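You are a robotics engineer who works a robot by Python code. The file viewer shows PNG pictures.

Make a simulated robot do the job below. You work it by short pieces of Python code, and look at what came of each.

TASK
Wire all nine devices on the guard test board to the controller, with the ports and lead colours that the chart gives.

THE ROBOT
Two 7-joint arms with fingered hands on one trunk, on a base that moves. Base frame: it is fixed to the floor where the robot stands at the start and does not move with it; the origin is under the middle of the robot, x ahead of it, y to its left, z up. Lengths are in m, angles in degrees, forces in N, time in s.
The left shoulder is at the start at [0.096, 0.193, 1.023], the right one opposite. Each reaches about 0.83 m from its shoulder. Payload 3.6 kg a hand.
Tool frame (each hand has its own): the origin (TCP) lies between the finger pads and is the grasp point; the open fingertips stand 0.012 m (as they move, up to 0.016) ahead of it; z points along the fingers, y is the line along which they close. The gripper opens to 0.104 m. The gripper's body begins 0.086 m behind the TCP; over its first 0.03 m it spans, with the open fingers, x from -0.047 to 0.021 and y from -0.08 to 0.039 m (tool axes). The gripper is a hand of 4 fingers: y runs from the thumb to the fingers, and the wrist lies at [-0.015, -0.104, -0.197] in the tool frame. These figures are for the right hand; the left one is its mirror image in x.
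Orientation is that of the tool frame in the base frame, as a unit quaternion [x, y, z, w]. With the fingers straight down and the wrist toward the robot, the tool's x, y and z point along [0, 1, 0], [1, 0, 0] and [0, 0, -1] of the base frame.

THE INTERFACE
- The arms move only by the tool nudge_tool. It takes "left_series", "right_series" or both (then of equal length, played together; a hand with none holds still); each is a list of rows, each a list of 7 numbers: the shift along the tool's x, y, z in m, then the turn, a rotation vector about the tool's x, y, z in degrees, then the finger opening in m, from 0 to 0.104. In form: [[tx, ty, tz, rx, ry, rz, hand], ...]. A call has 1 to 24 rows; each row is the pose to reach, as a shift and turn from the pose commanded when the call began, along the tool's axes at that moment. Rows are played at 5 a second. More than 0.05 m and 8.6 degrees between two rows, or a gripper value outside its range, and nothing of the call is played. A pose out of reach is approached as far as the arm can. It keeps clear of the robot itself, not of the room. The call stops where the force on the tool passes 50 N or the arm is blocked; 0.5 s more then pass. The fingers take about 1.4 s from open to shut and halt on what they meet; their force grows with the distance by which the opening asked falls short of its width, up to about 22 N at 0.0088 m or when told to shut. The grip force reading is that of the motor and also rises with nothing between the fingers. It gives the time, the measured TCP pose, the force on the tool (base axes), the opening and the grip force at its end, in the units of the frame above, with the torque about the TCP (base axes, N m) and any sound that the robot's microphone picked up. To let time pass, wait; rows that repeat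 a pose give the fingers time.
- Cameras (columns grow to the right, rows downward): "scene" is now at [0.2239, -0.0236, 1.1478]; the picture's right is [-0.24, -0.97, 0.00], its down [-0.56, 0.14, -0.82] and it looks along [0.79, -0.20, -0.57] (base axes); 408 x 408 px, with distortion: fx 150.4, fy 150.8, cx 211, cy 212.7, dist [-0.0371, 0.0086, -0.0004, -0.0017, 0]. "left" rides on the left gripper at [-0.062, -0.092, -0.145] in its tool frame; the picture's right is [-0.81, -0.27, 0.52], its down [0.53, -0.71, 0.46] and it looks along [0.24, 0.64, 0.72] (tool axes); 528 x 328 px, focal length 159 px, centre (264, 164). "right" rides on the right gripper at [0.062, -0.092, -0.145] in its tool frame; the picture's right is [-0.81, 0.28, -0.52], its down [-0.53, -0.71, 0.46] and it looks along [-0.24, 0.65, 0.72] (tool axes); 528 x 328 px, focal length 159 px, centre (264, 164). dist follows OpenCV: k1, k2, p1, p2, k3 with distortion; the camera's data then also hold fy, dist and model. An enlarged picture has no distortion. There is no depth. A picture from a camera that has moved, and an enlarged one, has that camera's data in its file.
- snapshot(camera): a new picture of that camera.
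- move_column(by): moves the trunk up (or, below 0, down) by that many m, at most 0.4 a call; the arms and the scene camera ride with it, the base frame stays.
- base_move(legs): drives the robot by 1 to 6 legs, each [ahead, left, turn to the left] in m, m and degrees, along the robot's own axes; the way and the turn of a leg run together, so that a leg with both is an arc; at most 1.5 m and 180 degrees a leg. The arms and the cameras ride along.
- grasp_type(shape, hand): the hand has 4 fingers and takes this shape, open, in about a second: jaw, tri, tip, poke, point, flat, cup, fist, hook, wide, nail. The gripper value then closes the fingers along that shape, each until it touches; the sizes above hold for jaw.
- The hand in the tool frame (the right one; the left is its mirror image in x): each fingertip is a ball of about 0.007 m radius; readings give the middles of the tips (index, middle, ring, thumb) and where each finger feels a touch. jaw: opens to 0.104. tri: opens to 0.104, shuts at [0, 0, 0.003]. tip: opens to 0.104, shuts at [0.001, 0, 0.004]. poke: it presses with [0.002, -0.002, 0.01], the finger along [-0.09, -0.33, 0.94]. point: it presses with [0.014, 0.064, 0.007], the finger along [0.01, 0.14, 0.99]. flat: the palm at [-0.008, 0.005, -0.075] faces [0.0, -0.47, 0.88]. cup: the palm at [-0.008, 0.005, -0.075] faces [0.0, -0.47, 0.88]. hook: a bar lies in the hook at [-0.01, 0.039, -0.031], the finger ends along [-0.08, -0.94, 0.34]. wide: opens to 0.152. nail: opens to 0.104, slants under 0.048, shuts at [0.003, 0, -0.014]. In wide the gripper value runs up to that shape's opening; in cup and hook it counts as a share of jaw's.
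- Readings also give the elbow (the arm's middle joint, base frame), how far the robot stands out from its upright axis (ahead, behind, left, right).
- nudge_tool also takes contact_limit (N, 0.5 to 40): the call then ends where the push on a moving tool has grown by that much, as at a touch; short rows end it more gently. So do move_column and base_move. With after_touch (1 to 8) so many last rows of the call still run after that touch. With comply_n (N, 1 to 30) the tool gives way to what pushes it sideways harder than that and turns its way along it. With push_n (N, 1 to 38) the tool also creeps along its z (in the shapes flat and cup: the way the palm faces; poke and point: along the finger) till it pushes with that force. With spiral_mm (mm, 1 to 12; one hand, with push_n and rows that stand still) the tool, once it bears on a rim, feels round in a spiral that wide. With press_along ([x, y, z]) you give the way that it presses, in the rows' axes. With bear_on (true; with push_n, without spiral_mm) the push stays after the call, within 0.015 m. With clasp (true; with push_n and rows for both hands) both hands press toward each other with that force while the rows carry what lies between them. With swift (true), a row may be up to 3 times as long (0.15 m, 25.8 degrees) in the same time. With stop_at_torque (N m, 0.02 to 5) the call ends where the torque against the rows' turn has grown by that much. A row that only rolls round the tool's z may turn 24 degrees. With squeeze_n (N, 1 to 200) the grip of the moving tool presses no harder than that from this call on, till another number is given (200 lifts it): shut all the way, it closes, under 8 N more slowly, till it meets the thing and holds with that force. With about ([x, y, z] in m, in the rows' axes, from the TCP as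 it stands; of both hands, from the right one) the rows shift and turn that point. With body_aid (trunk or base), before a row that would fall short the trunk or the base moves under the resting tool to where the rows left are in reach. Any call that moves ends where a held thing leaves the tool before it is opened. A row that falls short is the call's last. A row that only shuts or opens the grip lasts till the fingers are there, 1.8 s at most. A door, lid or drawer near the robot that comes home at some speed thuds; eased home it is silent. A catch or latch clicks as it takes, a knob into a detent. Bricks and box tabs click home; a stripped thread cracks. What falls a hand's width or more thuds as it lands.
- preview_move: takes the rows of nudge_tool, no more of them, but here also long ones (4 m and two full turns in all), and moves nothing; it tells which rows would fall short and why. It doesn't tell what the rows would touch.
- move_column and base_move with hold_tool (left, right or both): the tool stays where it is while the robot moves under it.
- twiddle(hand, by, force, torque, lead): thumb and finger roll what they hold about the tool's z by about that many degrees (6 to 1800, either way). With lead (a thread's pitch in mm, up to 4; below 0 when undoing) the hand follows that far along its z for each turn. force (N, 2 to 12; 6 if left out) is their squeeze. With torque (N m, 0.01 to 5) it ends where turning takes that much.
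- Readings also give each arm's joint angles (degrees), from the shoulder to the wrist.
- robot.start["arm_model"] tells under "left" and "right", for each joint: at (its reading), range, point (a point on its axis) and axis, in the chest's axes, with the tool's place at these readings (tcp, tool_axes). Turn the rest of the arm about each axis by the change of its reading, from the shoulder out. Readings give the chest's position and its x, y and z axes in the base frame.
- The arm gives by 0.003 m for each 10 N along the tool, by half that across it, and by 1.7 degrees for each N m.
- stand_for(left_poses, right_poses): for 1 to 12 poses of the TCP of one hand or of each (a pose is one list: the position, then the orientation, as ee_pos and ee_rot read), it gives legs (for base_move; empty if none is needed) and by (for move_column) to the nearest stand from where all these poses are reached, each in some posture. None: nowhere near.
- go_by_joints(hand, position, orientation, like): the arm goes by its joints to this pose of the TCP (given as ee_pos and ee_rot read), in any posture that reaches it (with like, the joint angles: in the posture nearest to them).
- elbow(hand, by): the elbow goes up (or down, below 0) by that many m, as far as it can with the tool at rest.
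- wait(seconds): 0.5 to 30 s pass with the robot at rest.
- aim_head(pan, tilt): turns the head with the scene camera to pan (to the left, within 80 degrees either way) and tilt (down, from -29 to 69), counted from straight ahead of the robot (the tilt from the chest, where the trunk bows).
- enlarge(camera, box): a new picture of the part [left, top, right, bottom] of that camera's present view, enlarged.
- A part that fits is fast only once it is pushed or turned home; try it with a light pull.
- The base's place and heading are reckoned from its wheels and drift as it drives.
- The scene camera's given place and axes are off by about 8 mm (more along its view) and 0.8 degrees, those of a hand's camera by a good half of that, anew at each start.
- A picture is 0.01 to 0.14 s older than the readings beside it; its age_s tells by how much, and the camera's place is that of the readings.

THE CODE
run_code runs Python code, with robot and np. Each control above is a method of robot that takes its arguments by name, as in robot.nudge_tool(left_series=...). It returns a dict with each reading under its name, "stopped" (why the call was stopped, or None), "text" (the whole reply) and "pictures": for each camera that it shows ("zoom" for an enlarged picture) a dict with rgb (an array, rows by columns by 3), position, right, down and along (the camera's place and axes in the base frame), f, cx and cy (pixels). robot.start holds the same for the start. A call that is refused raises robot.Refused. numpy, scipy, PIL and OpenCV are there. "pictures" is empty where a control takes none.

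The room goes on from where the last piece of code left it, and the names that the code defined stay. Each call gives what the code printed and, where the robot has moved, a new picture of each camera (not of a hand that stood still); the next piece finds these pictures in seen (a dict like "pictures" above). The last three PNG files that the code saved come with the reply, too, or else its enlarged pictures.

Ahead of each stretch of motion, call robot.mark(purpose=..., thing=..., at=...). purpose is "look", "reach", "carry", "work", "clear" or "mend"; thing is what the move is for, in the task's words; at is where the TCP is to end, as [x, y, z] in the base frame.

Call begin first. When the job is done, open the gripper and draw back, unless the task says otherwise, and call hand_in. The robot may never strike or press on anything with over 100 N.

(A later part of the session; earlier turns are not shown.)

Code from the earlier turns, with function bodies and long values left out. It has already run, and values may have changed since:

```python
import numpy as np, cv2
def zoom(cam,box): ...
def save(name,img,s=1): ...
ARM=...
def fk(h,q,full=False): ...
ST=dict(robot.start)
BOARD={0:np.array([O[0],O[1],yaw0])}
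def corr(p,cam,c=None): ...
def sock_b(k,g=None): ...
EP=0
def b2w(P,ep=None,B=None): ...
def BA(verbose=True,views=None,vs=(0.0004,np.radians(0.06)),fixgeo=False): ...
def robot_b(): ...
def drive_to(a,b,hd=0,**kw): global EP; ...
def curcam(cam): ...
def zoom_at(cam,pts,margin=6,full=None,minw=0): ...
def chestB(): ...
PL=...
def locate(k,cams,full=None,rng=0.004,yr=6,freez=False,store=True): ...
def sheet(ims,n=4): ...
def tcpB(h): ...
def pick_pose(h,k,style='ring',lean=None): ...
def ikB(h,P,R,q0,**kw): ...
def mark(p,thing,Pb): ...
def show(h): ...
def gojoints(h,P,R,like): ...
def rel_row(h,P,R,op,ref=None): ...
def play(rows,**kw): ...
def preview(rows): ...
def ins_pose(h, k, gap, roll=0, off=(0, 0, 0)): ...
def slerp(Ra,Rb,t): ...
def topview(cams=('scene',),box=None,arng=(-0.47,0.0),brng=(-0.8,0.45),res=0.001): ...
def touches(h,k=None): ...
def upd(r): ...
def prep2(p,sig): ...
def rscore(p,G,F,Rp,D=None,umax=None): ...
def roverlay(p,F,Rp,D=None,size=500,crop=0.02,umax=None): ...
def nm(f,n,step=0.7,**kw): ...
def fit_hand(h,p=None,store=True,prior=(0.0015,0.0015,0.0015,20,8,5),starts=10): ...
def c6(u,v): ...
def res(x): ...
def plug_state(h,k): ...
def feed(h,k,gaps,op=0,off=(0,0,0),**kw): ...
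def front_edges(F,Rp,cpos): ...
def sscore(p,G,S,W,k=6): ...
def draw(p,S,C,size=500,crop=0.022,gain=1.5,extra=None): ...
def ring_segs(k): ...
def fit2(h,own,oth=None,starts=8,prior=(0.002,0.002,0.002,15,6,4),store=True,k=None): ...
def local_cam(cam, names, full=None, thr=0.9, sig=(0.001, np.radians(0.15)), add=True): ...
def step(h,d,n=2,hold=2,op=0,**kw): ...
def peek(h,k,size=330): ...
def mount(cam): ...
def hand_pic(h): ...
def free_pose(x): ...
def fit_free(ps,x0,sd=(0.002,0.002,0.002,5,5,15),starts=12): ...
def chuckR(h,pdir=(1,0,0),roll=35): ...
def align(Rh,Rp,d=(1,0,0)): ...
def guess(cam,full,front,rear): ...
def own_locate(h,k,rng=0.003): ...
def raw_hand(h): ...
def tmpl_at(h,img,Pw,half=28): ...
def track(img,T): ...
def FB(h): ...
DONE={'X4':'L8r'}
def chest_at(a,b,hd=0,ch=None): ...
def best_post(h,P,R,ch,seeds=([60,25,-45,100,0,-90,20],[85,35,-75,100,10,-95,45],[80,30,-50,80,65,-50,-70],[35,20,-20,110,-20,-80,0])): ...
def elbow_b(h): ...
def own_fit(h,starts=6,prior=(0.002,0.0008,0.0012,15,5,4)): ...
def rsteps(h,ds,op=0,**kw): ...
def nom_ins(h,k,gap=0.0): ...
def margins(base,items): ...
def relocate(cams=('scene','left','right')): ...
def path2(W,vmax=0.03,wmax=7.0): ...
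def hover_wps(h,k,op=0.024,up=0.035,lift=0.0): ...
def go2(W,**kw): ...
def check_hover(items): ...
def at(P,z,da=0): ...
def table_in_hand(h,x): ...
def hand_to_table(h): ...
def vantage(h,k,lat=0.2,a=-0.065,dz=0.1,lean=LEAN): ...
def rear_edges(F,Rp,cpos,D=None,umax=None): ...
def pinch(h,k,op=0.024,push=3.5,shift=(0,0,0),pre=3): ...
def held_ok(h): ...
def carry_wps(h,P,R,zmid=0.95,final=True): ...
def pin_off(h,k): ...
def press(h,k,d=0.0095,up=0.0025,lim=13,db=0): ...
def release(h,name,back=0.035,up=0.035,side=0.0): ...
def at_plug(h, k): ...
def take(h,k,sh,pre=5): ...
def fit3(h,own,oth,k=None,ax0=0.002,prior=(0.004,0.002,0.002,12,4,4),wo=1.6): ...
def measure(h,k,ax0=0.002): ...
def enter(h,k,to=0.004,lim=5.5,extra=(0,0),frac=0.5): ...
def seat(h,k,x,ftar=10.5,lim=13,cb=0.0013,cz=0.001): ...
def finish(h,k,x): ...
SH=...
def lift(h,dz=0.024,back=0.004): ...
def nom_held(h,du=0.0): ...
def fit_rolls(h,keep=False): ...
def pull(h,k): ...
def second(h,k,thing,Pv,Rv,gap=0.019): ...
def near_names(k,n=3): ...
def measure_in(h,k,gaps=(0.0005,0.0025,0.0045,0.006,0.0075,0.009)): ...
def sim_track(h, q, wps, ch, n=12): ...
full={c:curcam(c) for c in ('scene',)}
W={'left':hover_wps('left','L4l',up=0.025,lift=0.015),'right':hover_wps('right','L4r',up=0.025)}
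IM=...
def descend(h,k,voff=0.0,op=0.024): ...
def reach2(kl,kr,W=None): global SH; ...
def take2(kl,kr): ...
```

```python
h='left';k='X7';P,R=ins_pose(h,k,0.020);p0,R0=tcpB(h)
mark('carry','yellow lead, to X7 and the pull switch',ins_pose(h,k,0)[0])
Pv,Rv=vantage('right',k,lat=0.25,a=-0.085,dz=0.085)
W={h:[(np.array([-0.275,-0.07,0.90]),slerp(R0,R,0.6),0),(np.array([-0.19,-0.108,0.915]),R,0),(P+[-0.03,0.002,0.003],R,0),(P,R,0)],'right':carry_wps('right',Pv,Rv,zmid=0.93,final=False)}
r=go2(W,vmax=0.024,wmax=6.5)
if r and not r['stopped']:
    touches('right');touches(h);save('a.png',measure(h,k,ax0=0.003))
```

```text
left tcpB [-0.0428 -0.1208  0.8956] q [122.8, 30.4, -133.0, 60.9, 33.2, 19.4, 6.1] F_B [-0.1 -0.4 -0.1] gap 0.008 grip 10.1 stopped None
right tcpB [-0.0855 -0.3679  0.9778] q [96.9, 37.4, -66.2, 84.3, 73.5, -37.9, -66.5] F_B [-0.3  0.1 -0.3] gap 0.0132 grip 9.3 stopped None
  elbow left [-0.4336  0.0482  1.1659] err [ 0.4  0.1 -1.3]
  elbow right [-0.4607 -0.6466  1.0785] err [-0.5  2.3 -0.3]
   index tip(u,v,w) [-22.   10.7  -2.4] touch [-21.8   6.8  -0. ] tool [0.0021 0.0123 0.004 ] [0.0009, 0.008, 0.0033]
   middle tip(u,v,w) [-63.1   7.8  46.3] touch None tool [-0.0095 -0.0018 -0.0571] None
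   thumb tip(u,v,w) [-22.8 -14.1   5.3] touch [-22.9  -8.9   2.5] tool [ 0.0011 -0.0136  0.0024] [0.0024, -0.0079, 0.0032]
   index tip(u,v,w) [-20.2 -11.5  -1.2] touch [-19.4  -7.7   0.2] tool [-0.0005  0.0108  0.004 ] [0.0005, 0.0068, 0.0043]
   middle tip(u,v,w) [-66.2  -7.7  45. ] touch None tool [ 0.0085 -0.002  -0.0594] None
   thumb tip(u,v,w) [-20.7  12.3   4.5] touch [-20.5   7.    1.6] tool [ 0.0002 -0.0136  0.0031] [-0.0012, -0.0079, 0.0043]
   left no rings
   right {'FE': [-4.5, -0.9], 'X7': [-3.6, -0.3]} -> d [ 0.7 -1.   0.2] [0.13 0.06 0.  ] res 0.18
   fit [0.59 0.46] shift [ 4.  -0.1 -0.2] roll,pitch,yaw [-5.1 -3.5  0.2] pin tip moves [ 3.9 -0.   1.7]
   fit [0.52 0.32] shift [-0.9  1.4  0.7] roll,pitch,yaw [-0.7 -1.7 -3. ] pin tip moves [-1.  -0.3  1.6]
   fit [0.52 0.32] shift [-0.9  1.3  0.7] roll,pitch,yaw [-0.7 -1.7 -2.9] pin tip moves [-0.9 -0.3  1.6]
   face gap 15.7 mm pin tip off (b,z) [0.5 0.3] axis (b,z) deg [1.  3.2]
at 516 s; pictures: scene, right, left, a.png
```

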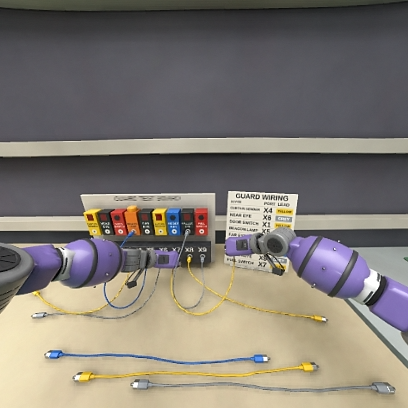

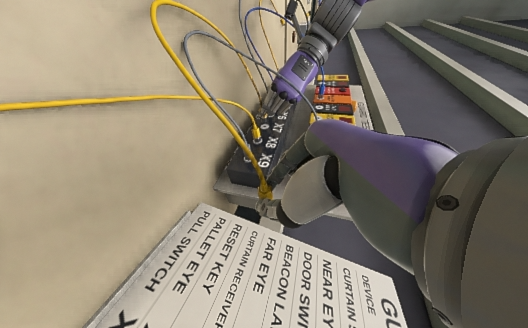

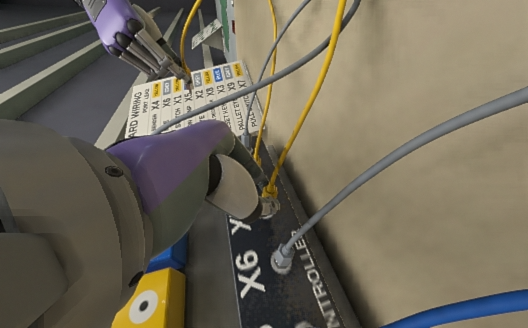

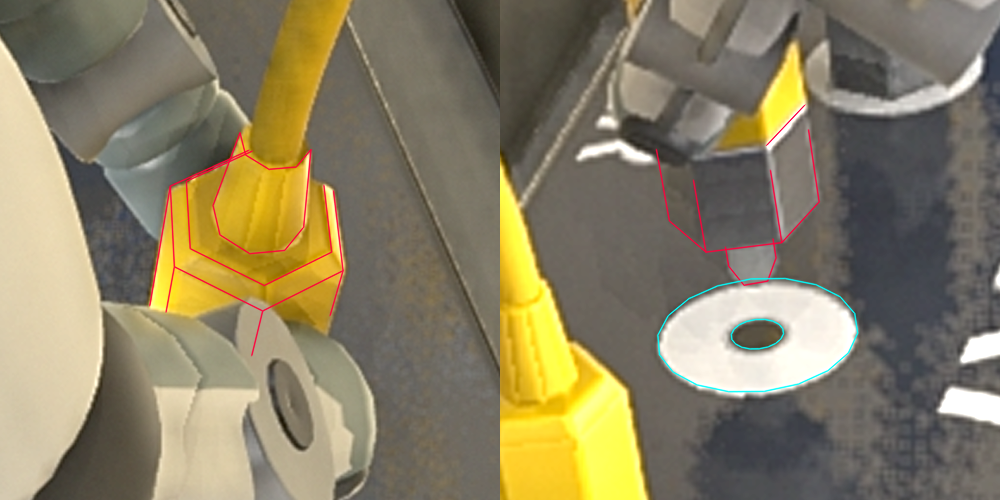

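```python
BA(verbose=False);print(robot_b(),BOARD[EP]);plug_state(h,k)
ims=[]
for kk in ('X6','CR'):
    z=corr(zoom_at('left',[b2w(sock_b(kk))],margin=30),'left');ims.append(draw(z,ring_segs(kk),b2w(sock_b(kk)),crop=0.02,gain=1.1))
save('a.png',np.hstack(ims))
```

```text
[-0.7832 -0.2896  0.7198] [ 1.1509  0.0604 -0.4367]
   face gap 16.2 mm pin tip off (b,z) [0.8 0.3] axis (b,z) deg [1.  3.2]
at 516 s; pictures: a.png
```

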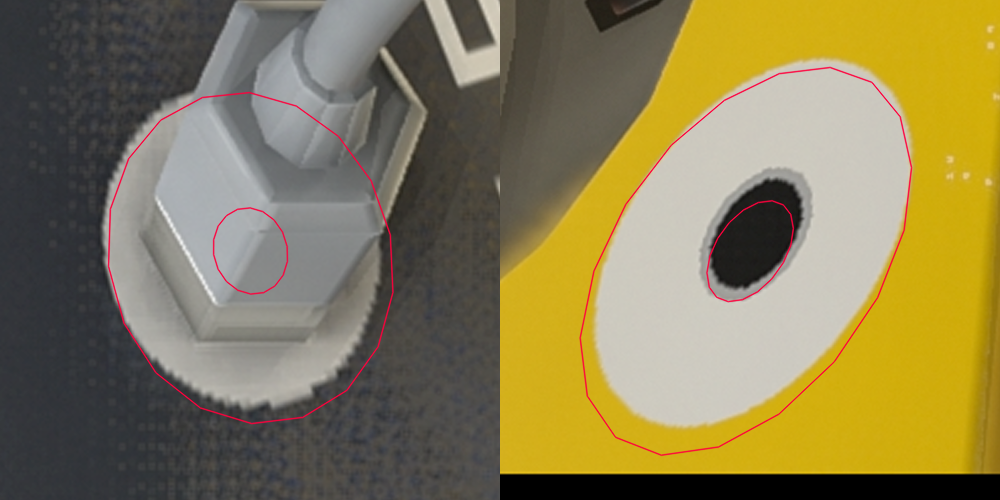

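```python
mark('work','yellow lead, press plug into X7',ins_pose(h,k,0.0)[0])
enter(h,k,frac=0.3,extra=(-0.0008,0.0005));x,im=measure_in(h,k);save('a.png',im)
```

```text
left tcpB [-0.0329 -0.1219  0.8965] q [120.9, 28.4, -130.8, 54.5, 22.6, 23.5, 16.3] F_B [-3.9 -0.4 -0.1] gap 0.0075 grip 21.9 stopped None
   index tip(u,v,w) [-24.3 -11.2  -1.8] touch [-24.4  -7.   -0.7] tool [-0.0005  0.0108  0.004 ] [-0.0007, 0.0065, 0.0039]
   middle tip(u,v,w) [-67.6 -10.6  46.6] touch None tool [ 0.0077 -0.0028 -0.059 ] None
   thumb tip(u,v,w) [-24.7  10.5   4.9] touch [-24.9   6.6   2.3] tool [-0.0005 -0.0119  0.0033] [-0.0017, -0.0074, 0.004]
   face gap 5.8 mm pin tip off (b,z) [-1.6  0.5] axis (b,z) deg [-0.4  2.1]
   left no rings
   right {'FE': [-3.0, -0.9]} -> d [ 0.3 -0.4 -0.2] [ 0.08  0.07 -0.01] res 0.04
   in-hole fit 1.17 gap 6.5 yaw 5.0 pitch 6.1 roll -20 [0.2 0.3]
   in-hole fit 1.17 gap 6.5 yaw 5.0 pitch 6.1 roll -20 [0.2 0.4]
   in-hole fit 1.17 gap 6.5 yaw 4.9 pitch 6.1 roll -21 [0.1 0.3]
at 517 s; pictures: scene, left, a.png
```

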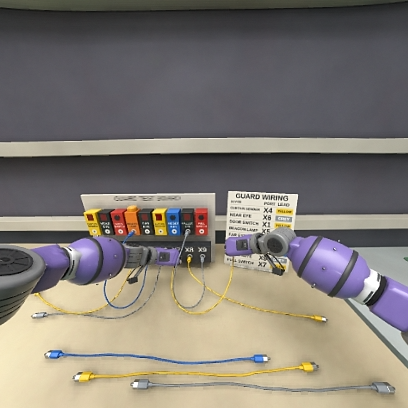

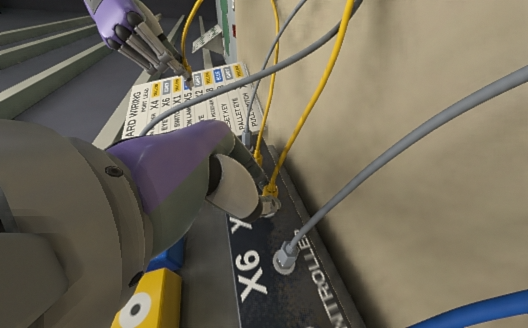

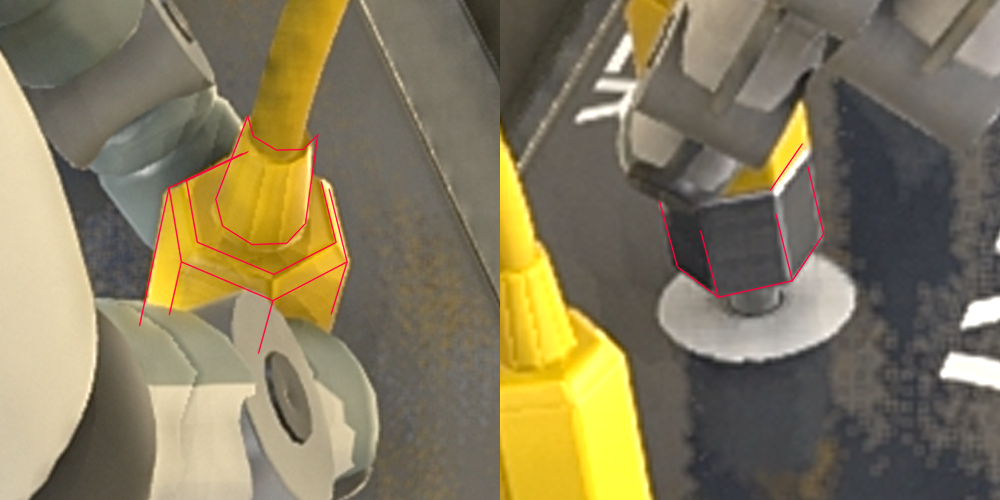

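```python
x2=x.copy();x2[1]=2.0;x2[2]=4.8
ok,x=finish(h,k,x2);print(ok)
```

```text
seat [9.7 2.  3.1]
>>> heard: snap
left tcpB [-0.0263 -0.1212  0.899 ] q [119.6, 27.0, -129.4, 50.0, 18.4, 26.2, 20.4] F_B [-9.8 -0.4  0.4] gap 0.0071 grip 22.0 stopped None
   index tip(u,v,w) [-24.3 -11.2  -1.8] touch [-24.   -6.9  -1.5] tool [-0.0005  0.0108  0.004 ] [-0.001, 0.0066, 0.0047]
   middle tip(u,v,w) [-67.6 -10.6  46.6] touch None tool [ 0.0077 -0.0028 -0.059 ] None
   thumb tip(u,v,w) [-26.   11.1   3.9] touch [-25.5   5.8   3. ] tool [-0.0022 -0.0122  0.003 ] [-0.0014, -0.0069, 0.003]
left tcpB [-0.0278 -0.1194  0.8964] q [119.8, 28.3, -128.6, 52.7, 18.4, 24.1, 19.1] F_B [ 3.2  0.9 -0.2] gap 0.0068 grip 22.3 stopped None
pull 3.2 N
   left no rings
   right {'FE': [-2.8, -0.8]} -> d [ 0.3 -0.4 -0.2] [ 0.08  0.06 -0.  ] res 0.04
   in-hole fit 1.23 gap 0.1 yaw -3.0 pitch -0.7 roll -18 [-1.3 -0.1]
   in-hole fit 1.13 gap 0.1 yaw -1.2 pitch 0.5 roll -19 [-0.5  0.5]
   in-hole fit 1.06 gap 9.5 yaw -7.9 pitch -4.0 roll -17 [ 0.1 -0.1]
True
at 520 s; pictures: scene, left, a.png
```

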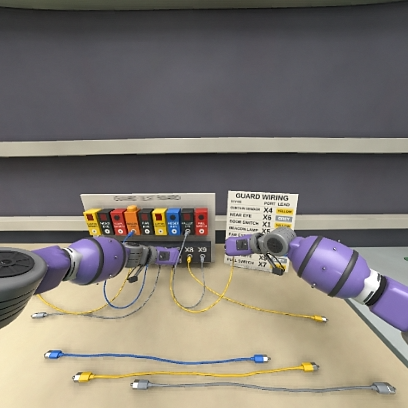

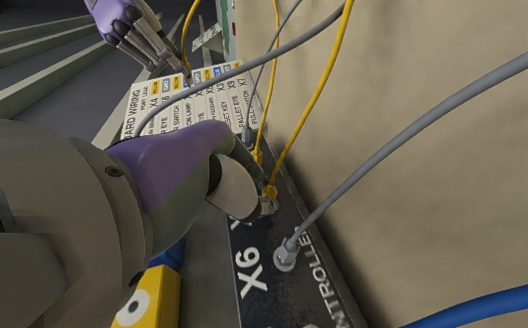

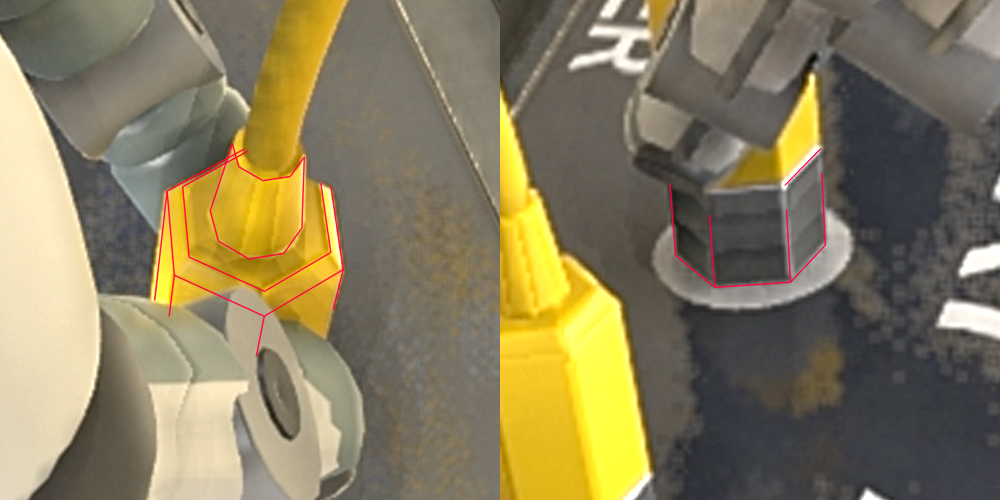

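```python
release('left','yellow lead, plug in X7');DONE['X7']='L4l'
h='right';k='PS'
second(h,k,'yellow lead, plug to the pull switch',*vantage('left',k,lat=0.21,a=-0.085,dz=0.06))
```

```text
left tcpB [-0.0647 -0.1202  0.933 ] q [129.0, 36.2, -130.8, 71.3, 16.9, 16.0, 20.3] F_B [-0.1  0.9  0.4] gap 0.0315 grip 0.1 stopped None
   fit [0.59 0.  ] shift [-0.5  0.   0.8] roll,pitch,yaw [ 1.  -3.9  0.6] pin tip moves [-0.6  0.4  2.9]
   fit [0.59 0.  ] shift [-0.4  0.1  0.7] roll,pitch,yaw [ 1.  -3.9  0.7] pin tip moves [-0.5  0.5  2.9]
right tcpB [-0.0444 -0.24    1.0281] q [107.6, 13.2, -67.7, 60.2, 73.7, -43.5, -64.7] F_B [ 0.8 -0.3  1.2] gap 0.0108 grip 10.2 stopped None
left tcpB [-0.0848 -0.0308  1.0844] q [149.4, 46.9, -134.8, 73.4, -10.2, 31.6, 50.5] F_B [-0.1 -0.4 -0.5] gap 0.0315 grip 0.1 stopped None
  elbow right [-0.406  -0.5232  1.1216] err [-2.3  1.5  1.2]
  elbow left [-0.5121  0.1194  1.2698] err [ 0.2 -0.5  1.1]
   index tip(u,v,w) [-21.5  10.2  -2.7] touch [-20.6   6.8   0.4] tool [0.0017 0.0118 0.0037] [-0.0006, 0.0077, 0.0029]
   middle tip(u,v,w) [-59.3   9.   48. ] touch None tool [-0.0095 -0.0018 -0.0571] None
   thumb tip(u,v,w) [-22.2 -12.2   5.2] touch [-21.7  -7.7   2.8] tool [ 0.0005 -0.0119  0.0017] [0.0011, -0.0069, 0.0029]
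   right {'CR': [1.4, 0.4]} -> d [-0.3  0.4  0.1] [-0.06 -0.04  0.  ] res 0.04
   left {'CR': [-1.7, -0.5], 'RK': [-2.0, -0.6], 'PS': [-2.5, -0.6]} -> d [ 0.1  1.  -0.3] [-0.1   0.    0.01] res 0.05
   fit [0.6  0.49] shift [ 1.5 -0.5 -1.5] roll,pitch,yaw [ 5.5 -1.   0.1] pin tip moves [ 1.5 -0.4 -1. ]
   fit [0.6  0.49] shift [ 1.5 -0.4 -1.5] roll,pitch,yaw [ 5.6 -1.   0.2] pin tip moves [ 1.5 -0.3 -1. ]
   fit [0.6  0.49] shift [ 1.5 -0.5 -1.6] roll,pitch,yaw [ 5.5 -1.1  0.1] pin tip moves [ 1.5 -0.4 -1. ]
   face gap 19.9 mm pin tip off (b,z) [1.7 0.3] axis (b,z) deg [0.4 1.2]
at 526 s; pictures: scene, right, left, a.png
```

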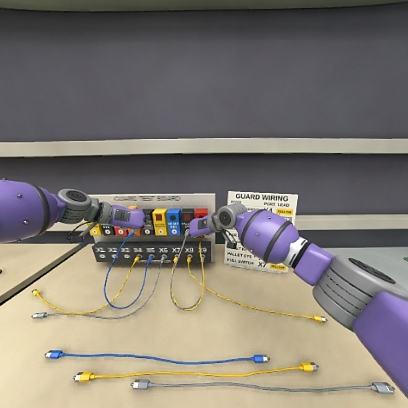

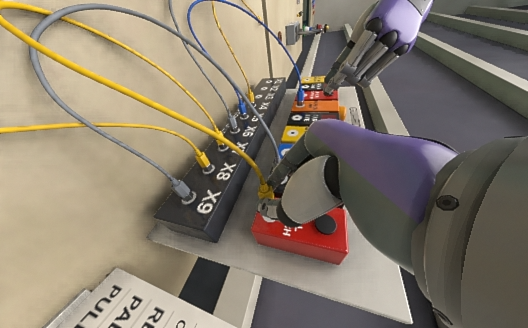

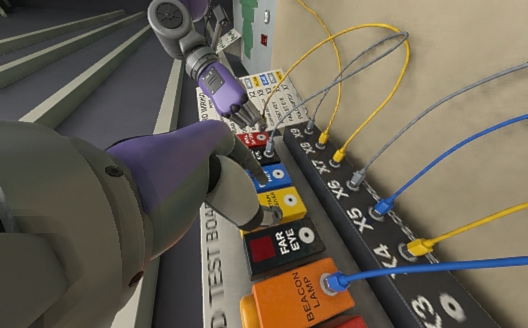

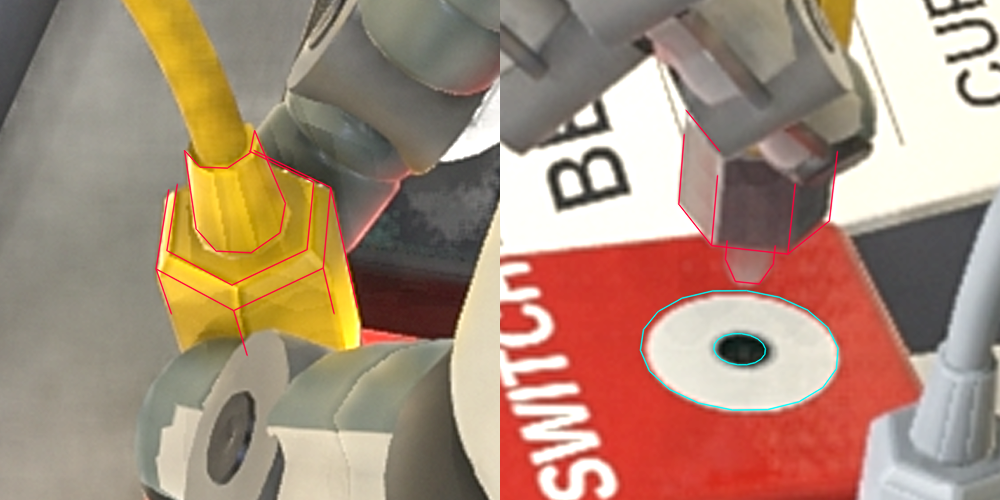

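```python
mark('work','yellow lead, press plug into the pull switch',ins_pose(h,k,0.0)[0])
enter(h,k,frac=0.2);x,im=measure_in(h,k);save('a.png',im)
```

```text
right tcpB [-0.0301 -0.2437  1.0274] q [108.6, 10.0, -66.1, 52.3, 77.9, -44.2, -72.2] F_B [-4.4  1.1 -1.5] gap 0.0113 grip 21.9 stopped None
   index tip(u,v,w) [-23.2  10.6  -2.8] touch [-23.    8.5  -0.7] tool [0.0022 0.0121 0.0039] [0.0012, 0.0094, 0.0032]
   middle tip(u,v,w) [-59.8  14.4  49.1] touch None tool [-0.0095 -0.0018 -0.0571] None
   thumb tip(u,v,w) [-23.3 -10.    7.8] touch [-23.   -5.8   5.6] tool [ 0.0001 -0.0109  0.0018] [0.0004, -0.0062, 0.0024]
   face gap 5.6 mm pin tip off (b,z) [-1.7 -0.7] axis (b,z) deg [0.8 0.8]
   right {'CR': [-0.6, -0.1]} -> d [ 0.1 -0.2 -0.1] [ 0.02  0.02 -0.  ] res 0.01
   left {'CR': [-0.5, -0.3], 'RK': [-0.8, -0.3]} -> d [-0.1  0.3  0.2] [-0.05  0.    0.01] res 0.08
   in-hole fit 1.13 gap 6.4 yaw 1.3 pitch -0.5 roll 18 [0.5 0. ]
   in-hole fit 1.13 gap 6.4 yaw 1.8 pitch -0.7 roll 19 [ 0.6 -0. ]
   in-hole fit 1.12 gap 5.8 yaw 0.7 pitch 0.3 roll 16 [0.3 0.5]
at 528 s; pictures: scene, right, a.png
```

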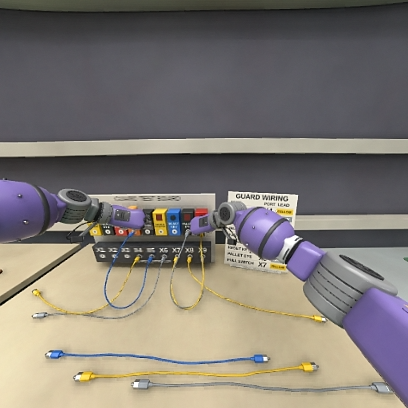

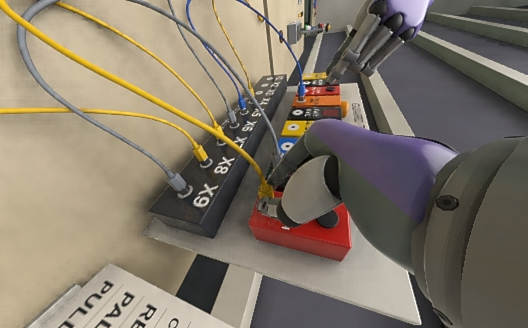

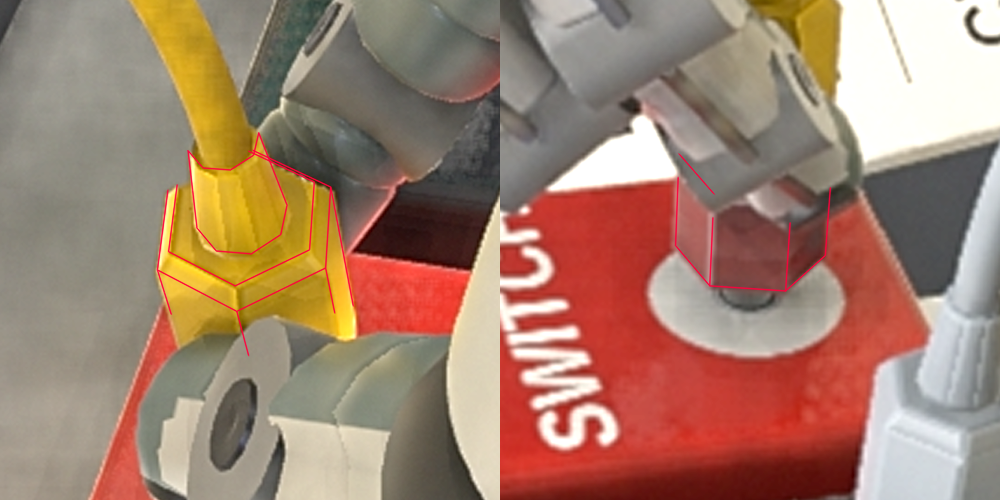

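```python
ok,x=finish(h,k,x);print(ok)
```

```text
seat [ 9.3 -0.4  0.5]
>>> heard: snap
right tcpB [-0.0238 -0.2396  1.0278] q [109.0, 7.8, -64.9, 47.4, 80.0, -44.4, -76.6] F_B [-9.8  3.3 -1. ] gap 0.0105 grip 22.2 stopped None
   index tip(u,v,w) [-22.3  10.8  -2. ] touch [-22.5   7.7  -0.9] tool [0.0011 0.012  0.004 ] [0.0012, 0.0087, 0.0039]
   middle tip(u,v,w) [-59.8  14.4  49.1] touch None tool [-0.0095 -0.0018 -0.0571] None
   thumb tip(u,v,w) [-24.4 -11.    5.9] touch [-26.2  -6.2   3.5] tool [ 0.0024 -0.0112  0.0024] [0.0041, -0.0058, 0.0015]
right tcpB [-0.0255 -0.2402  1.0263] q [108.3, 9.0, -65.6, 50.4, 78.0, -43.7, -73.6] F_B [3.6 0.3 2.7] gap 0.0099 grip 21.9 stopped None
pull 3.6 N
   right {'CR': [1.8, -0.6]} -> d [0.2 0.6 0.1] [-0.07  0.03  0.02] res 0.03
   left {'CR': [-0.2, -0.3], 'RK': [-0.3, -0.5]} -> d [-0.1  0.1  0.1] [-0.04 -0.04 -0.03] res 0.08
   in-hole fit 1.16 gap 0.5 yaw -0.5 pitch 4.6 roll 22 [ 0.9 -0.6]
   in-hole fit 1.09 gap 0.7 yaw -1.4 pitch 6.0 roll 19 [0.2 0.3]
   in-hole fit 0.99 gap 3.9 yaw 1.7 pitch 2.8 roll 21 [-0.2 -0.2]
True
at 530 s; pictures: scene, right, a.png
```

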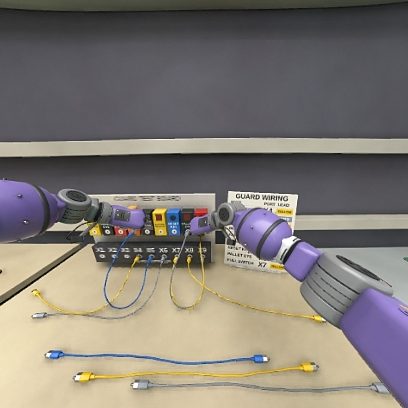

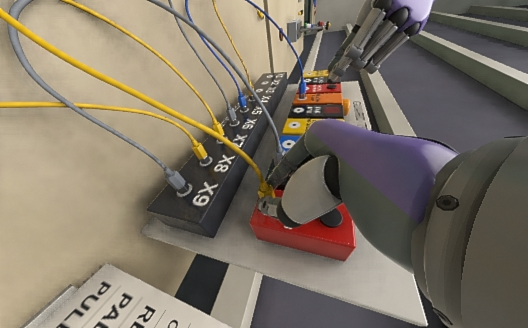

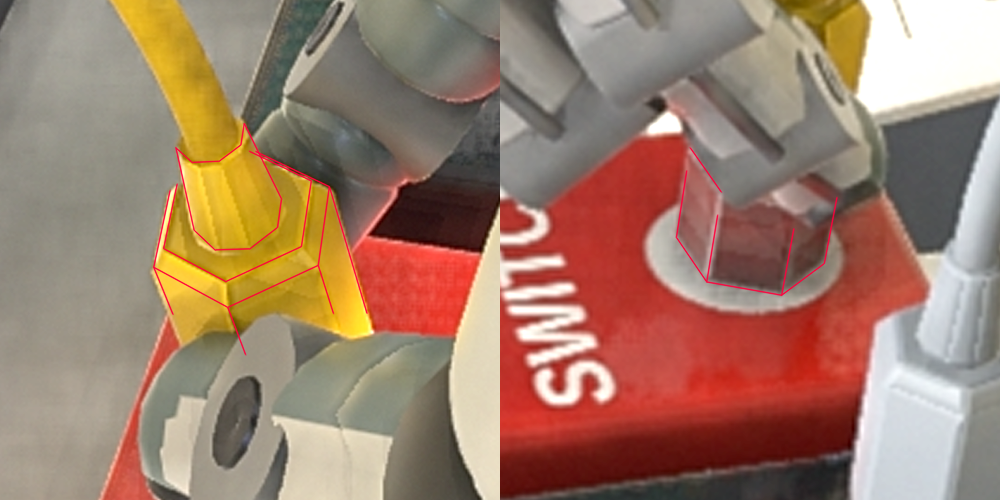

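```python
release('right','yellow lead, plug in the pull switch',back=0.05,up=0.04);DONE['PS']='L4r'
for base in [(-0.825,-0.13,0),(-0.835,-0.13,0)]: margins(base,[('left','L3l'),('right','L3r')])
for base in [(-0.76,-0.09,0),(-0.76,-0.12,0),(-0.75,-0.12,0)]: margins(base,[('left','X3'),('right','RK'),('right','L9r'),('right','CR')])
mark('reach','blue lead, both plugs',pick_pose('left','L3l')[0])
r=drive_to(-0.83,-0.135,0);relocate()
full={c:curcam(c) for c in ('scene',)}
IM=[]
for k in ('L3l','L3r'):
    ims,x=locate(k,['scene'],full,rng=0.005);IM+=ims
save('a.png',sheet(IM,2))
save('b.png',topview(arng=(-0.47,0.02),brng=(-0.8,0.5),res=0.00125))
show('left');print(ARM['left']['rng'])
```

```text
right tcpB [-0.0766 -0.2392  1.0671] q [109.9, 17.1, -67.0, 71.6, 69.8, -49.2, -55.1] F_B [-0.  -0.4  0.4] gap 0.0307 grip 0.1 stopped None
(-0.825, -0.13, 0) l L3l: m27 q4 117 q6 -85 ez 0.86 | r L3r: m27 q4 117 q6 -85 ez 0.86
(-0.835, -0.13, 0) l L3l: m29 q4 115 q6 -85 ez 0.86 | r L3r: m29 q4 115 q6 -85 ez 0.86
(-0.76, -0.09, 0) l X3: m57 q4 60 q6 -43 ez 1.02 | r RK: m51 q4 72 q6 -30 ez 1.15 | r L9r: m43 q4 92 q6 -72 ez 0.92 | r CR: m43 q4 69 q6 -31 ez 1.14
(-0.76, -0.12, 0) l X3: m52 q4 57 q6 -50 ez 1.01 | r RK: m47 q4 71 q6 -30 ez 1.15 | r L9r: m40 q4 95 q6 -75 ez 0.91 | r CR: m38 q4 66 q6 -32 ez 1.14
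(-0.75, -0.12, 0) l X3: m55 q4 61 q6 -49 ez 1.01 | r RK: m49 q4 75 q6 -31 ez 1.14 | r L9r: m39 q4 97 q6 -76 ez 0.91 | r CR: m40 q4 69 q6 -32 ez 1.14
drive [-0.046  0.155] -0.7 stopped None now [-0.8312 -0.1354  0.0198]
scene f 489.4 {'DS': 0.96, 'FE': 0.94, 'X1': 0.96, 'X2': 0.96} mean off [-0.   0.2 -0.3]
left f 234.4 {'NE': 0.98, 'DS': 0.99, 'FE': 0.93, 'CR': 0.96, 'RK': 0.98, 'X1': 0.98, 'X2': 0.98, 'X3': 0.99} mean off [-0.  -0.2  0.6]
right f 243.6 {'CS': 0.95, 'NE': 0.98, 'DS': 0.96, 'FE': 0.89, 'RK': 0.99, 'X1': 0.96, 'X2': 0.97, 'X3': 0.98} mean off [-0.   1.1 -2.4]
robot [-0.8306 -0.1349  0.0077] board [ 1.1501  0.0604 -0.4365]
L3l [-0.3505  0.1679 89.3812] score 0.64 moved [0.2 0.6]
L3r [ -0.3565  -0.4321 -90.3985] score 0.57 moved [0.6 1.5]
left tcpB [-0.1279  0.1165  1.0829] q [149.4, 46.9, -134.8, 73.5, -10.1, 31.5, 50.5] F_B [-0.4  1.   0.4] gap 0.0315 grip 0.0 stopped None
[[ -66.  170.]
 [ -23.  147.]
 [-147.  147.]
 [   2.  144.]
 [-164.  164.]
 [-115.  115.]
 [-172.  172.]]
at 535 s; pictures: scene, right, left, a.png, b.png
```

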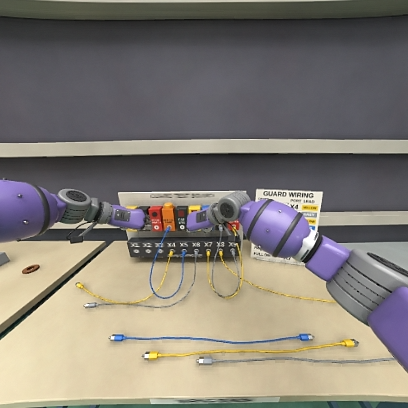

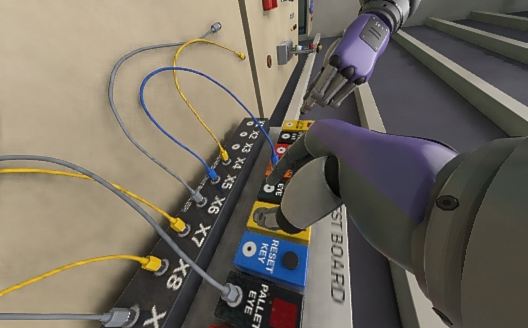

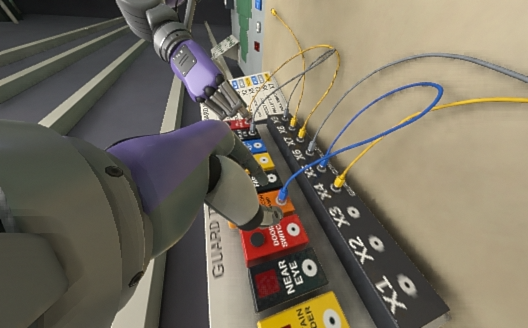

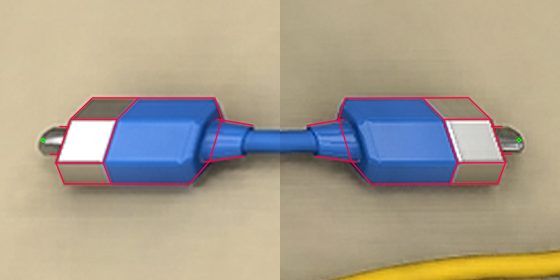

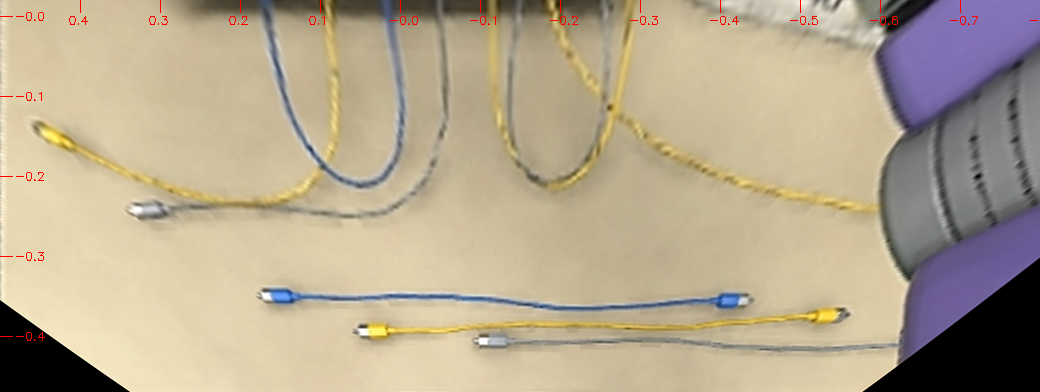

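```python
save('b.png',zoom('scene',[140,380,300,408])['rgb'],2)
W={'left':hover_wps('left','L3l',up=0.025,lift=0.015),'right':hover_wps('right','L3r',0.021,up=0.025,lift=0.01)}
print(preview(path2(W)))
h='left';Pg,Rg=pick_pose(h,'L3l');c,Rc=chestB();q0=np.array(ST['left_joint angles'])
for z in (0.90,0.93):
    P=np.array([Pg[0],Pg[1],z]);q1,ep,er=ikB(h,P,Rg,[48,33,-45,124,-22,-105,12]);print(z,np.round(q1),ep,er)
    for t in np.linspace(0,1,9):
        p,R,pts,_=fk(h,q0+(q1-q0)*t,True);p=c+Rc@p;pts=c+pts@Rc.T;R=Rc@R
        print('  %.2f'%t,np.round(p,3),'z',np.round(R[:,2],2),'wrist',np.round(pts[5],2),'elbow',np.round(pts[3],2))
```

```text
left hand would fall short: row 10, 11, 12, 13, 14, 15, 16, 17 (row 10: joint 5, 7 at its end (1 is at the shoulder); short by 0.012 m and 4.0 degrees; another posture of the arm reaches the last pose; with body_aid the robot looks for a place from which the rows are in reach)
left fingertips at the last pose, as now bent (base frame): [[0.913, 0.331, 0.854], [0.875, 0.31, 0.893], [0.874, 0.316, 0.91], [0.873, 0.35, 0.855]]
right fingertips at the last pose, as now bent (base frame): [[0.676, -0.17, 0.854], [0.666, -0.127, 0.892], [0.662, -0.128, 0.911], [0.634, -0.149, 0.855]]
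0.9 [  54.   32.  -41.  123.  -21. -112.    8.] 1.1214025003079345e-07 1.2754845806970877e-05
  0.00 [-0.128  0.118  1.084] z [ 0.79 -0.01 -0.61] wrist [-0.27  0.22  1.22] elbow [-0.55  0.27  1.27]
  0.12 [-0.106  0.049  1.053] z [ 0.87 -0.01 -0.5 ] wrist [-0.27  0.16  1.16] elbow [-0.53  0.26  1.23]
  0.25 [-0.102 -0.006  1.033] z [ 0.92  0.03 -0.39] wrist [-0.29  0.09  1.11] elbow [-0.51  0.25  1.19]
  0.38 [-0.11  -0.037  1.021] z [ 0.94  0.12 -0.32] wrist [-0.31  0.04  1.08] elbow [-0.51  0.25  1.14]
  0.50 [-0.127 -0.04   1.011] z [ 0.92  0.27 -0.3 ] wrist [-0.34  0.01  1.05] elbow [-0.51  0.24  1.09]
  0.62 [-0.155 -0.016  0.996] z [ 0.83  0.45 -0.34] wrist [-0.37 -0.02  1.04] elbow [-0.52  0.23  1.05]
  0.75 [-0.197  0.031  0.971] z [ 0.64  0.63 -0.43] wrist [-0.4  -0.03  1.04] elbow [-0.55  0.22  1.  ]
  0.88 [-0.262  0.087  0.937] z [ 0.37  0.76 -0.54] wrist [-0.43 -0.02  1.04] elbow [-0.58  0.22  0.96]
  1.00 [-0.351  0.141  0.9  ] z [ 0.01  0.79 -0.62] wrist [-0.46 -0.    1.03] elbow [-0.62  0.21  0.93]
0.93 [  55.   29.  -36.  126.  -23. -115.    0.] 1.3348927702073334e-08 1.2016632497838338e-06
  0.00 [-0.128  0.118  1.084] z [ 0.79 -0.01 -0.61] wrist [-0.27  0.22  1.22] elbow [-0.55  0.27  1.27]
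  0.12 [-0.106  0.041  1.059] z [ 0.88 -0.02 -0.48] wrist [-0.27  0.15  1.16] elbow [-0.53  0.26  1.23]
  0.25 [-0.102 -0.02   1.046] z [ 0.94  0.01 -0.35] wrist [-0.29  0.08  1.12] elbow [-0.51  0.25  1.19]
  0.38 [-0.111 -0.056  1.044] z [ 0.96  0.1  -0.25] wrist [-0.31  0.03  1.09] elbow [-0.5   0.24  1.14]
  0.50 [-0.128 -0.059  1.043] z [ 0.94  0.26 -0.22] wrist [-0.34 -0.01  1.07] elbow [-0.51  0.23  1.1 ]
  0.62 [-0.155 -0.031  1.034] z [ 0.85  0.45 -0.27] wrist [-0.38 -0.03  1.06] elbow [-0.52  0.22  1.05]
  0.75 [-0.196  0.021  1.011] z [ 0.67  0.64 -0.38] wrist [-0.41 -0.04  1.06] elbow [-0.54  0.21  1.  ]
  0.88 [-0.26   0.084  0.974] z [ 0.38  0.77 -0.51] wrist [-0.43 -0.03  1.06] elbow [-0.57  0.2   0.96]
  1.00 [-0.351  0.141  0.93 ] z [ 0.01  0.79 -0.62] wrist [-0.46 -0.    1.06] elbow [-0.61  0.2   0.93]
at 535 s; pictures: scene, b.png
```

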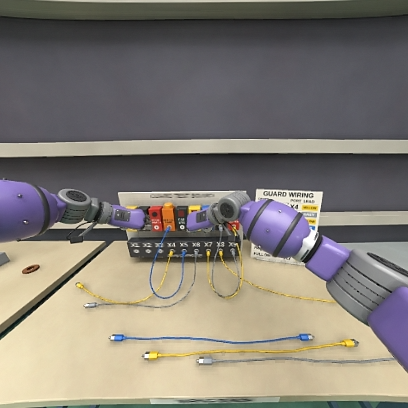

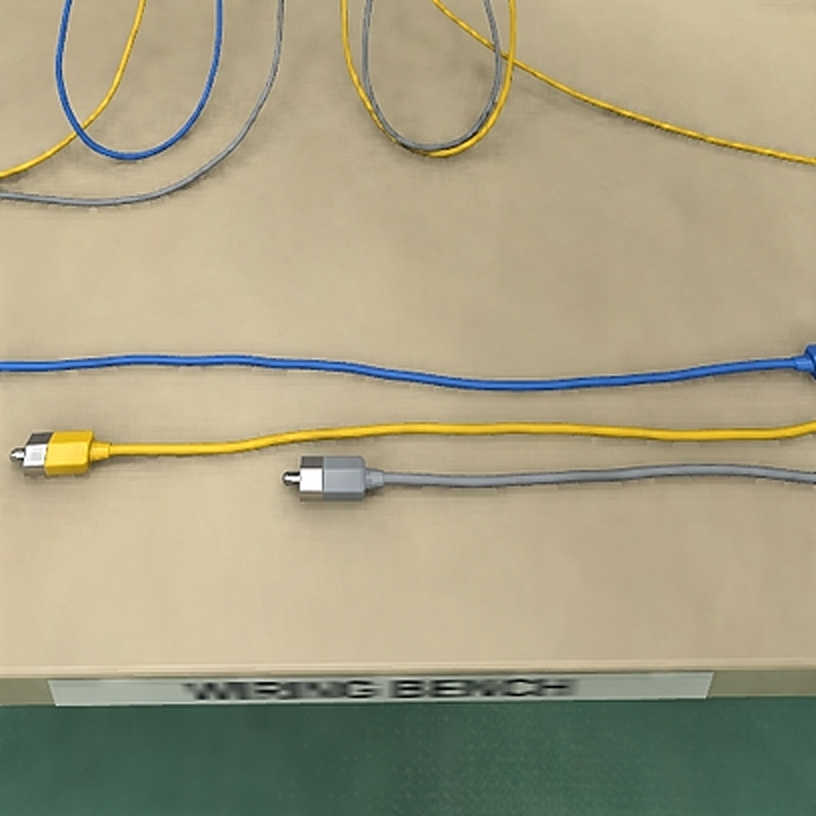

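```python
h='left';p0,R0=tcpB(h);Pm=np.array([-0.235,0.19,1.06])
W={'left':[(Pm,R0,0.026)],'right':hover_wps('right','L3r',0.021,up=0.025,lift=0.01)}
r=go2(W)
c,Rc=chestB();q0=np.array(ST['left_joint angles'])
P=np.array([Pg[0],Pg[1],0.895]);q1,ep,er=ikB(h,P,Rg,[46,31,-43,122,-25,-105,8]);print(np.round(q1),ep,er)
for t in np.linspace(0,1,9):
    p,R,pts,_=fk(h,q0+(q1-q0)*t,True);p=c+Rc@p;pts=c+pts@Rc.T;R=Rc@R
    print('  %.2f'%t,np.round(p,3),'cam',np.round(p+R@[-0.062,-0.092,-0.145],2),'wrist',np.round(pts[5],2),'elbow',np.round(pts[3],2))
```

```text
left tcpB [-0.2355  0.1927  1.0607] q [146.5, 75.8, -119.1, 95.2, -43.2, 37.1, 66.6] F_B [ 0.6 -1.1  0.1] gap 0.0265 grip 0.2 stopped None
right tcpB [-0.3562 -0.4052  0.8555] q [75.4, 44.2, -75.1, 118.8, -1.4, -113.6, 39.5] F_B [ 0.4  0.2 -0.8] gap 0.0208 grip 0.0 stopped None
  elbow left [-0.6638  0.3583  1.2027] err [-0.5  2.7  0.7]
  elbow right [-0.5794 -0.524   1.0084] err [0.1 0.2 0. ]
[  51.   30.  -39.  123.  -24. -111.    6.] 8.724089206848051e-08 9.374337766626863e-06
  0.00 [-0.235  0.191  1.062] cam [-0.39  0.29  1.1 ] wrist [-0.38  0.3   1.19] elbow [-0.66  0.36  1.2 ]
  0.12 [-0.19   0.127  1.086] cam [-0.35  0.22  1.08] wrist [-0.36  0.24  1.18] elbow [-0.63  0.34  1.19]
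  0.25 [-0.163  0.069  1.106] cam [-0.32  0.16  1.06] wrist [-0.35  0.18  1.15] elbow [-0.6   0.33  1.17]
  0.38 [-0.152  0.033  1.118] cam [-0.31  0.09  1.05] wrist [-0.36  0.12  1.12] elbow [-0.57  0.31  1.14]
  0.50 [-0.154  0.023  1.115] cam [-0.31  0.05  1.03] wrist [-0.37  0.07  1.09] elbow [-0.56  0.29  1.1 ]
  0.62 [-0.167  0.041  1.09 ] cam [-0.33  0.01  1.01] wrist [-0.39  0.03  1.07] elbow [-0.56  0.27  1.06]
  0.75 [-0.2    0.075  1.039] cam [-0.35 -0.    0.98] wrist [-0.41  0.01  1.06] elbow [-0.57  0.25  1.01]
  0.88 [-0.259  0.113  0.968] cam [-0.39 -0.01  0.96] wrist [-0.43 -0.    1.04] elbow [-0.59  0.23  0.96]
  1.00 [-0.351  0.141  0.895] cam [-0.44 -0.01  0.94] wrist [-0.46 -0.    1.03] elbow [-0.63  0.2   0.92]
at 538 s; pictures: scene, right, left
```

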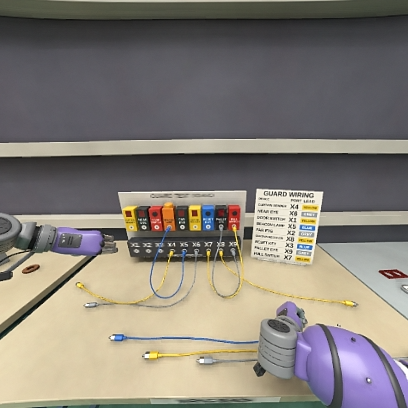

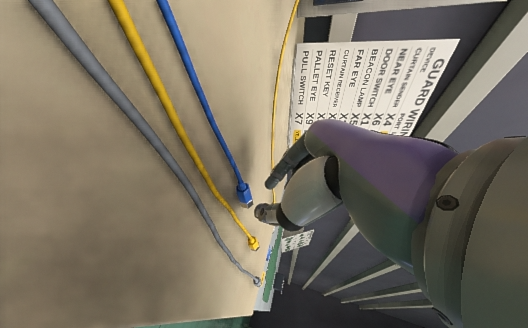

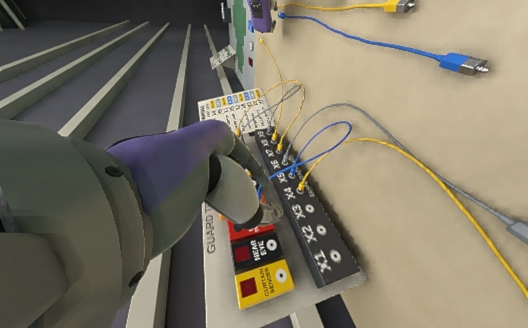

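```python
P=np.array([Pg[0],Pg[1],0.885]);q1,ep,er=ikB(h,P,Rg,[46,31,-43,122,-25,-105,8])
r=gojoints('left',P,Rg,q1);show('left');print(elbow_b('left'))
def descend(h,k,voff=0.0,op=0.024,ts=(0.2,0.52,0.8,0.95,1.0)):
    Pg,Rg=pick_pose(h,k);y=np.radians(PL[k][2]);Pg=Pg+Rg[:,1]*voff+np.array([np.cos(y),np.sin(y),0])*0.002;Pg[2]=0.8308 if h=='right' else 0.8312;p0,R0=tcpB(h)
    rows=[]
    for t in ts:
        s=min(1,t*1.9);P=p0+(Pg-p0)*s;P[2]=p0[2]+(Pg[2]-p0[2])*t;rows.append(rel_row(h,P,slerp(R0,Rg,s),op))
    return rows
if np.linalg.norm(tcpB('left')[0]-P)<0.006:
    ts=(0.14,0.38,0.62,0.8,0.92,0.98,1.0)
    play({'left':descend('left','L3l',ts=ts),'right':descend('right','L3r',0.001,0.021,ts=ts)})
    SH={};ims=[]
    for h,k in (('left','L3l'),('right','L3r')): SH[h],im=at_plug(h,k);ims.append(im);print('   touch',ST.get(h+'_touch'))
    print(SH);save('a.png',np.hstack(ims))
```

```text
left tcpB [-0.3505  0.1414  0.886 ] q [49.2, 29.0, -37.5, 121.6, -25.7, -108.5, 5.6] F_B [-0.1 -0.7  0.4] gap 0.0264 grip 0.1 stopped None
[-0.6394  0.196   0.9136]
left tcpB [-0.3516  0.1433  0.8297] q [44.1, 28.8, -39.1, 115.4, -28.6, -101.0, 12.0] F_B [ 0.2 -0.8  2.7] gap 0.0245 grip 0.0 stopped None
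right tcpB [-0.3563 -0.4079  0.8313] q [72.9, 43.7, -76.2, 115.5, -3.6, -110.3, 41.4] F_B [ 0.5 -0.4  0.8] gap 0.0208 grip 0.0 stopped None
   fit [0.61 0.  ] shift [0.7 0.6 0.3] roll,pitch,yaw [ 0.6  0.7 -1.1] pin tip moves [ 0.7 -0.1 -0. ]
   fit [0.61 0.  ] shift [0.6 0.6 0.4] roll,pitch,yaw [ 0.6  0.7 -1.1] pin tip moves [0.6 0.  0. ]
   tips middle (u,v,w) [-22.6   0.7   1.8] plug [-0.3507  0.1685 88.2313] z 0.8251
   touch [[-0.003, 0.0207, 0.0116], None, None, [-0.0034, -0.0236, 0.0123]]
   fit [0.61 0.  ] shift [ 0.1 -0.1  1.5] roll,pitch,yaw [1.  0.2 1.8] pin tip moves [0.  0.9 1.4]
   fit [0.61 0.  ] shift [ 0.1 -0.1  1.5] roll,pitch,yaw [1.  0.1 1.7] pin tip moves [0.1 0.9 1.5]
   tips middle (u,v,w) [-21.5  -0.1   2.7] plug [ -0.3559  -0.4322 -88.5679] z 0.8265
   touch None
{'left': array([0.0005, 0.0001, 0.    ]), 'right': array([0.   , 0.001, 0.   ])}
at 544 s; pictures: scene, right, left, a.png
```

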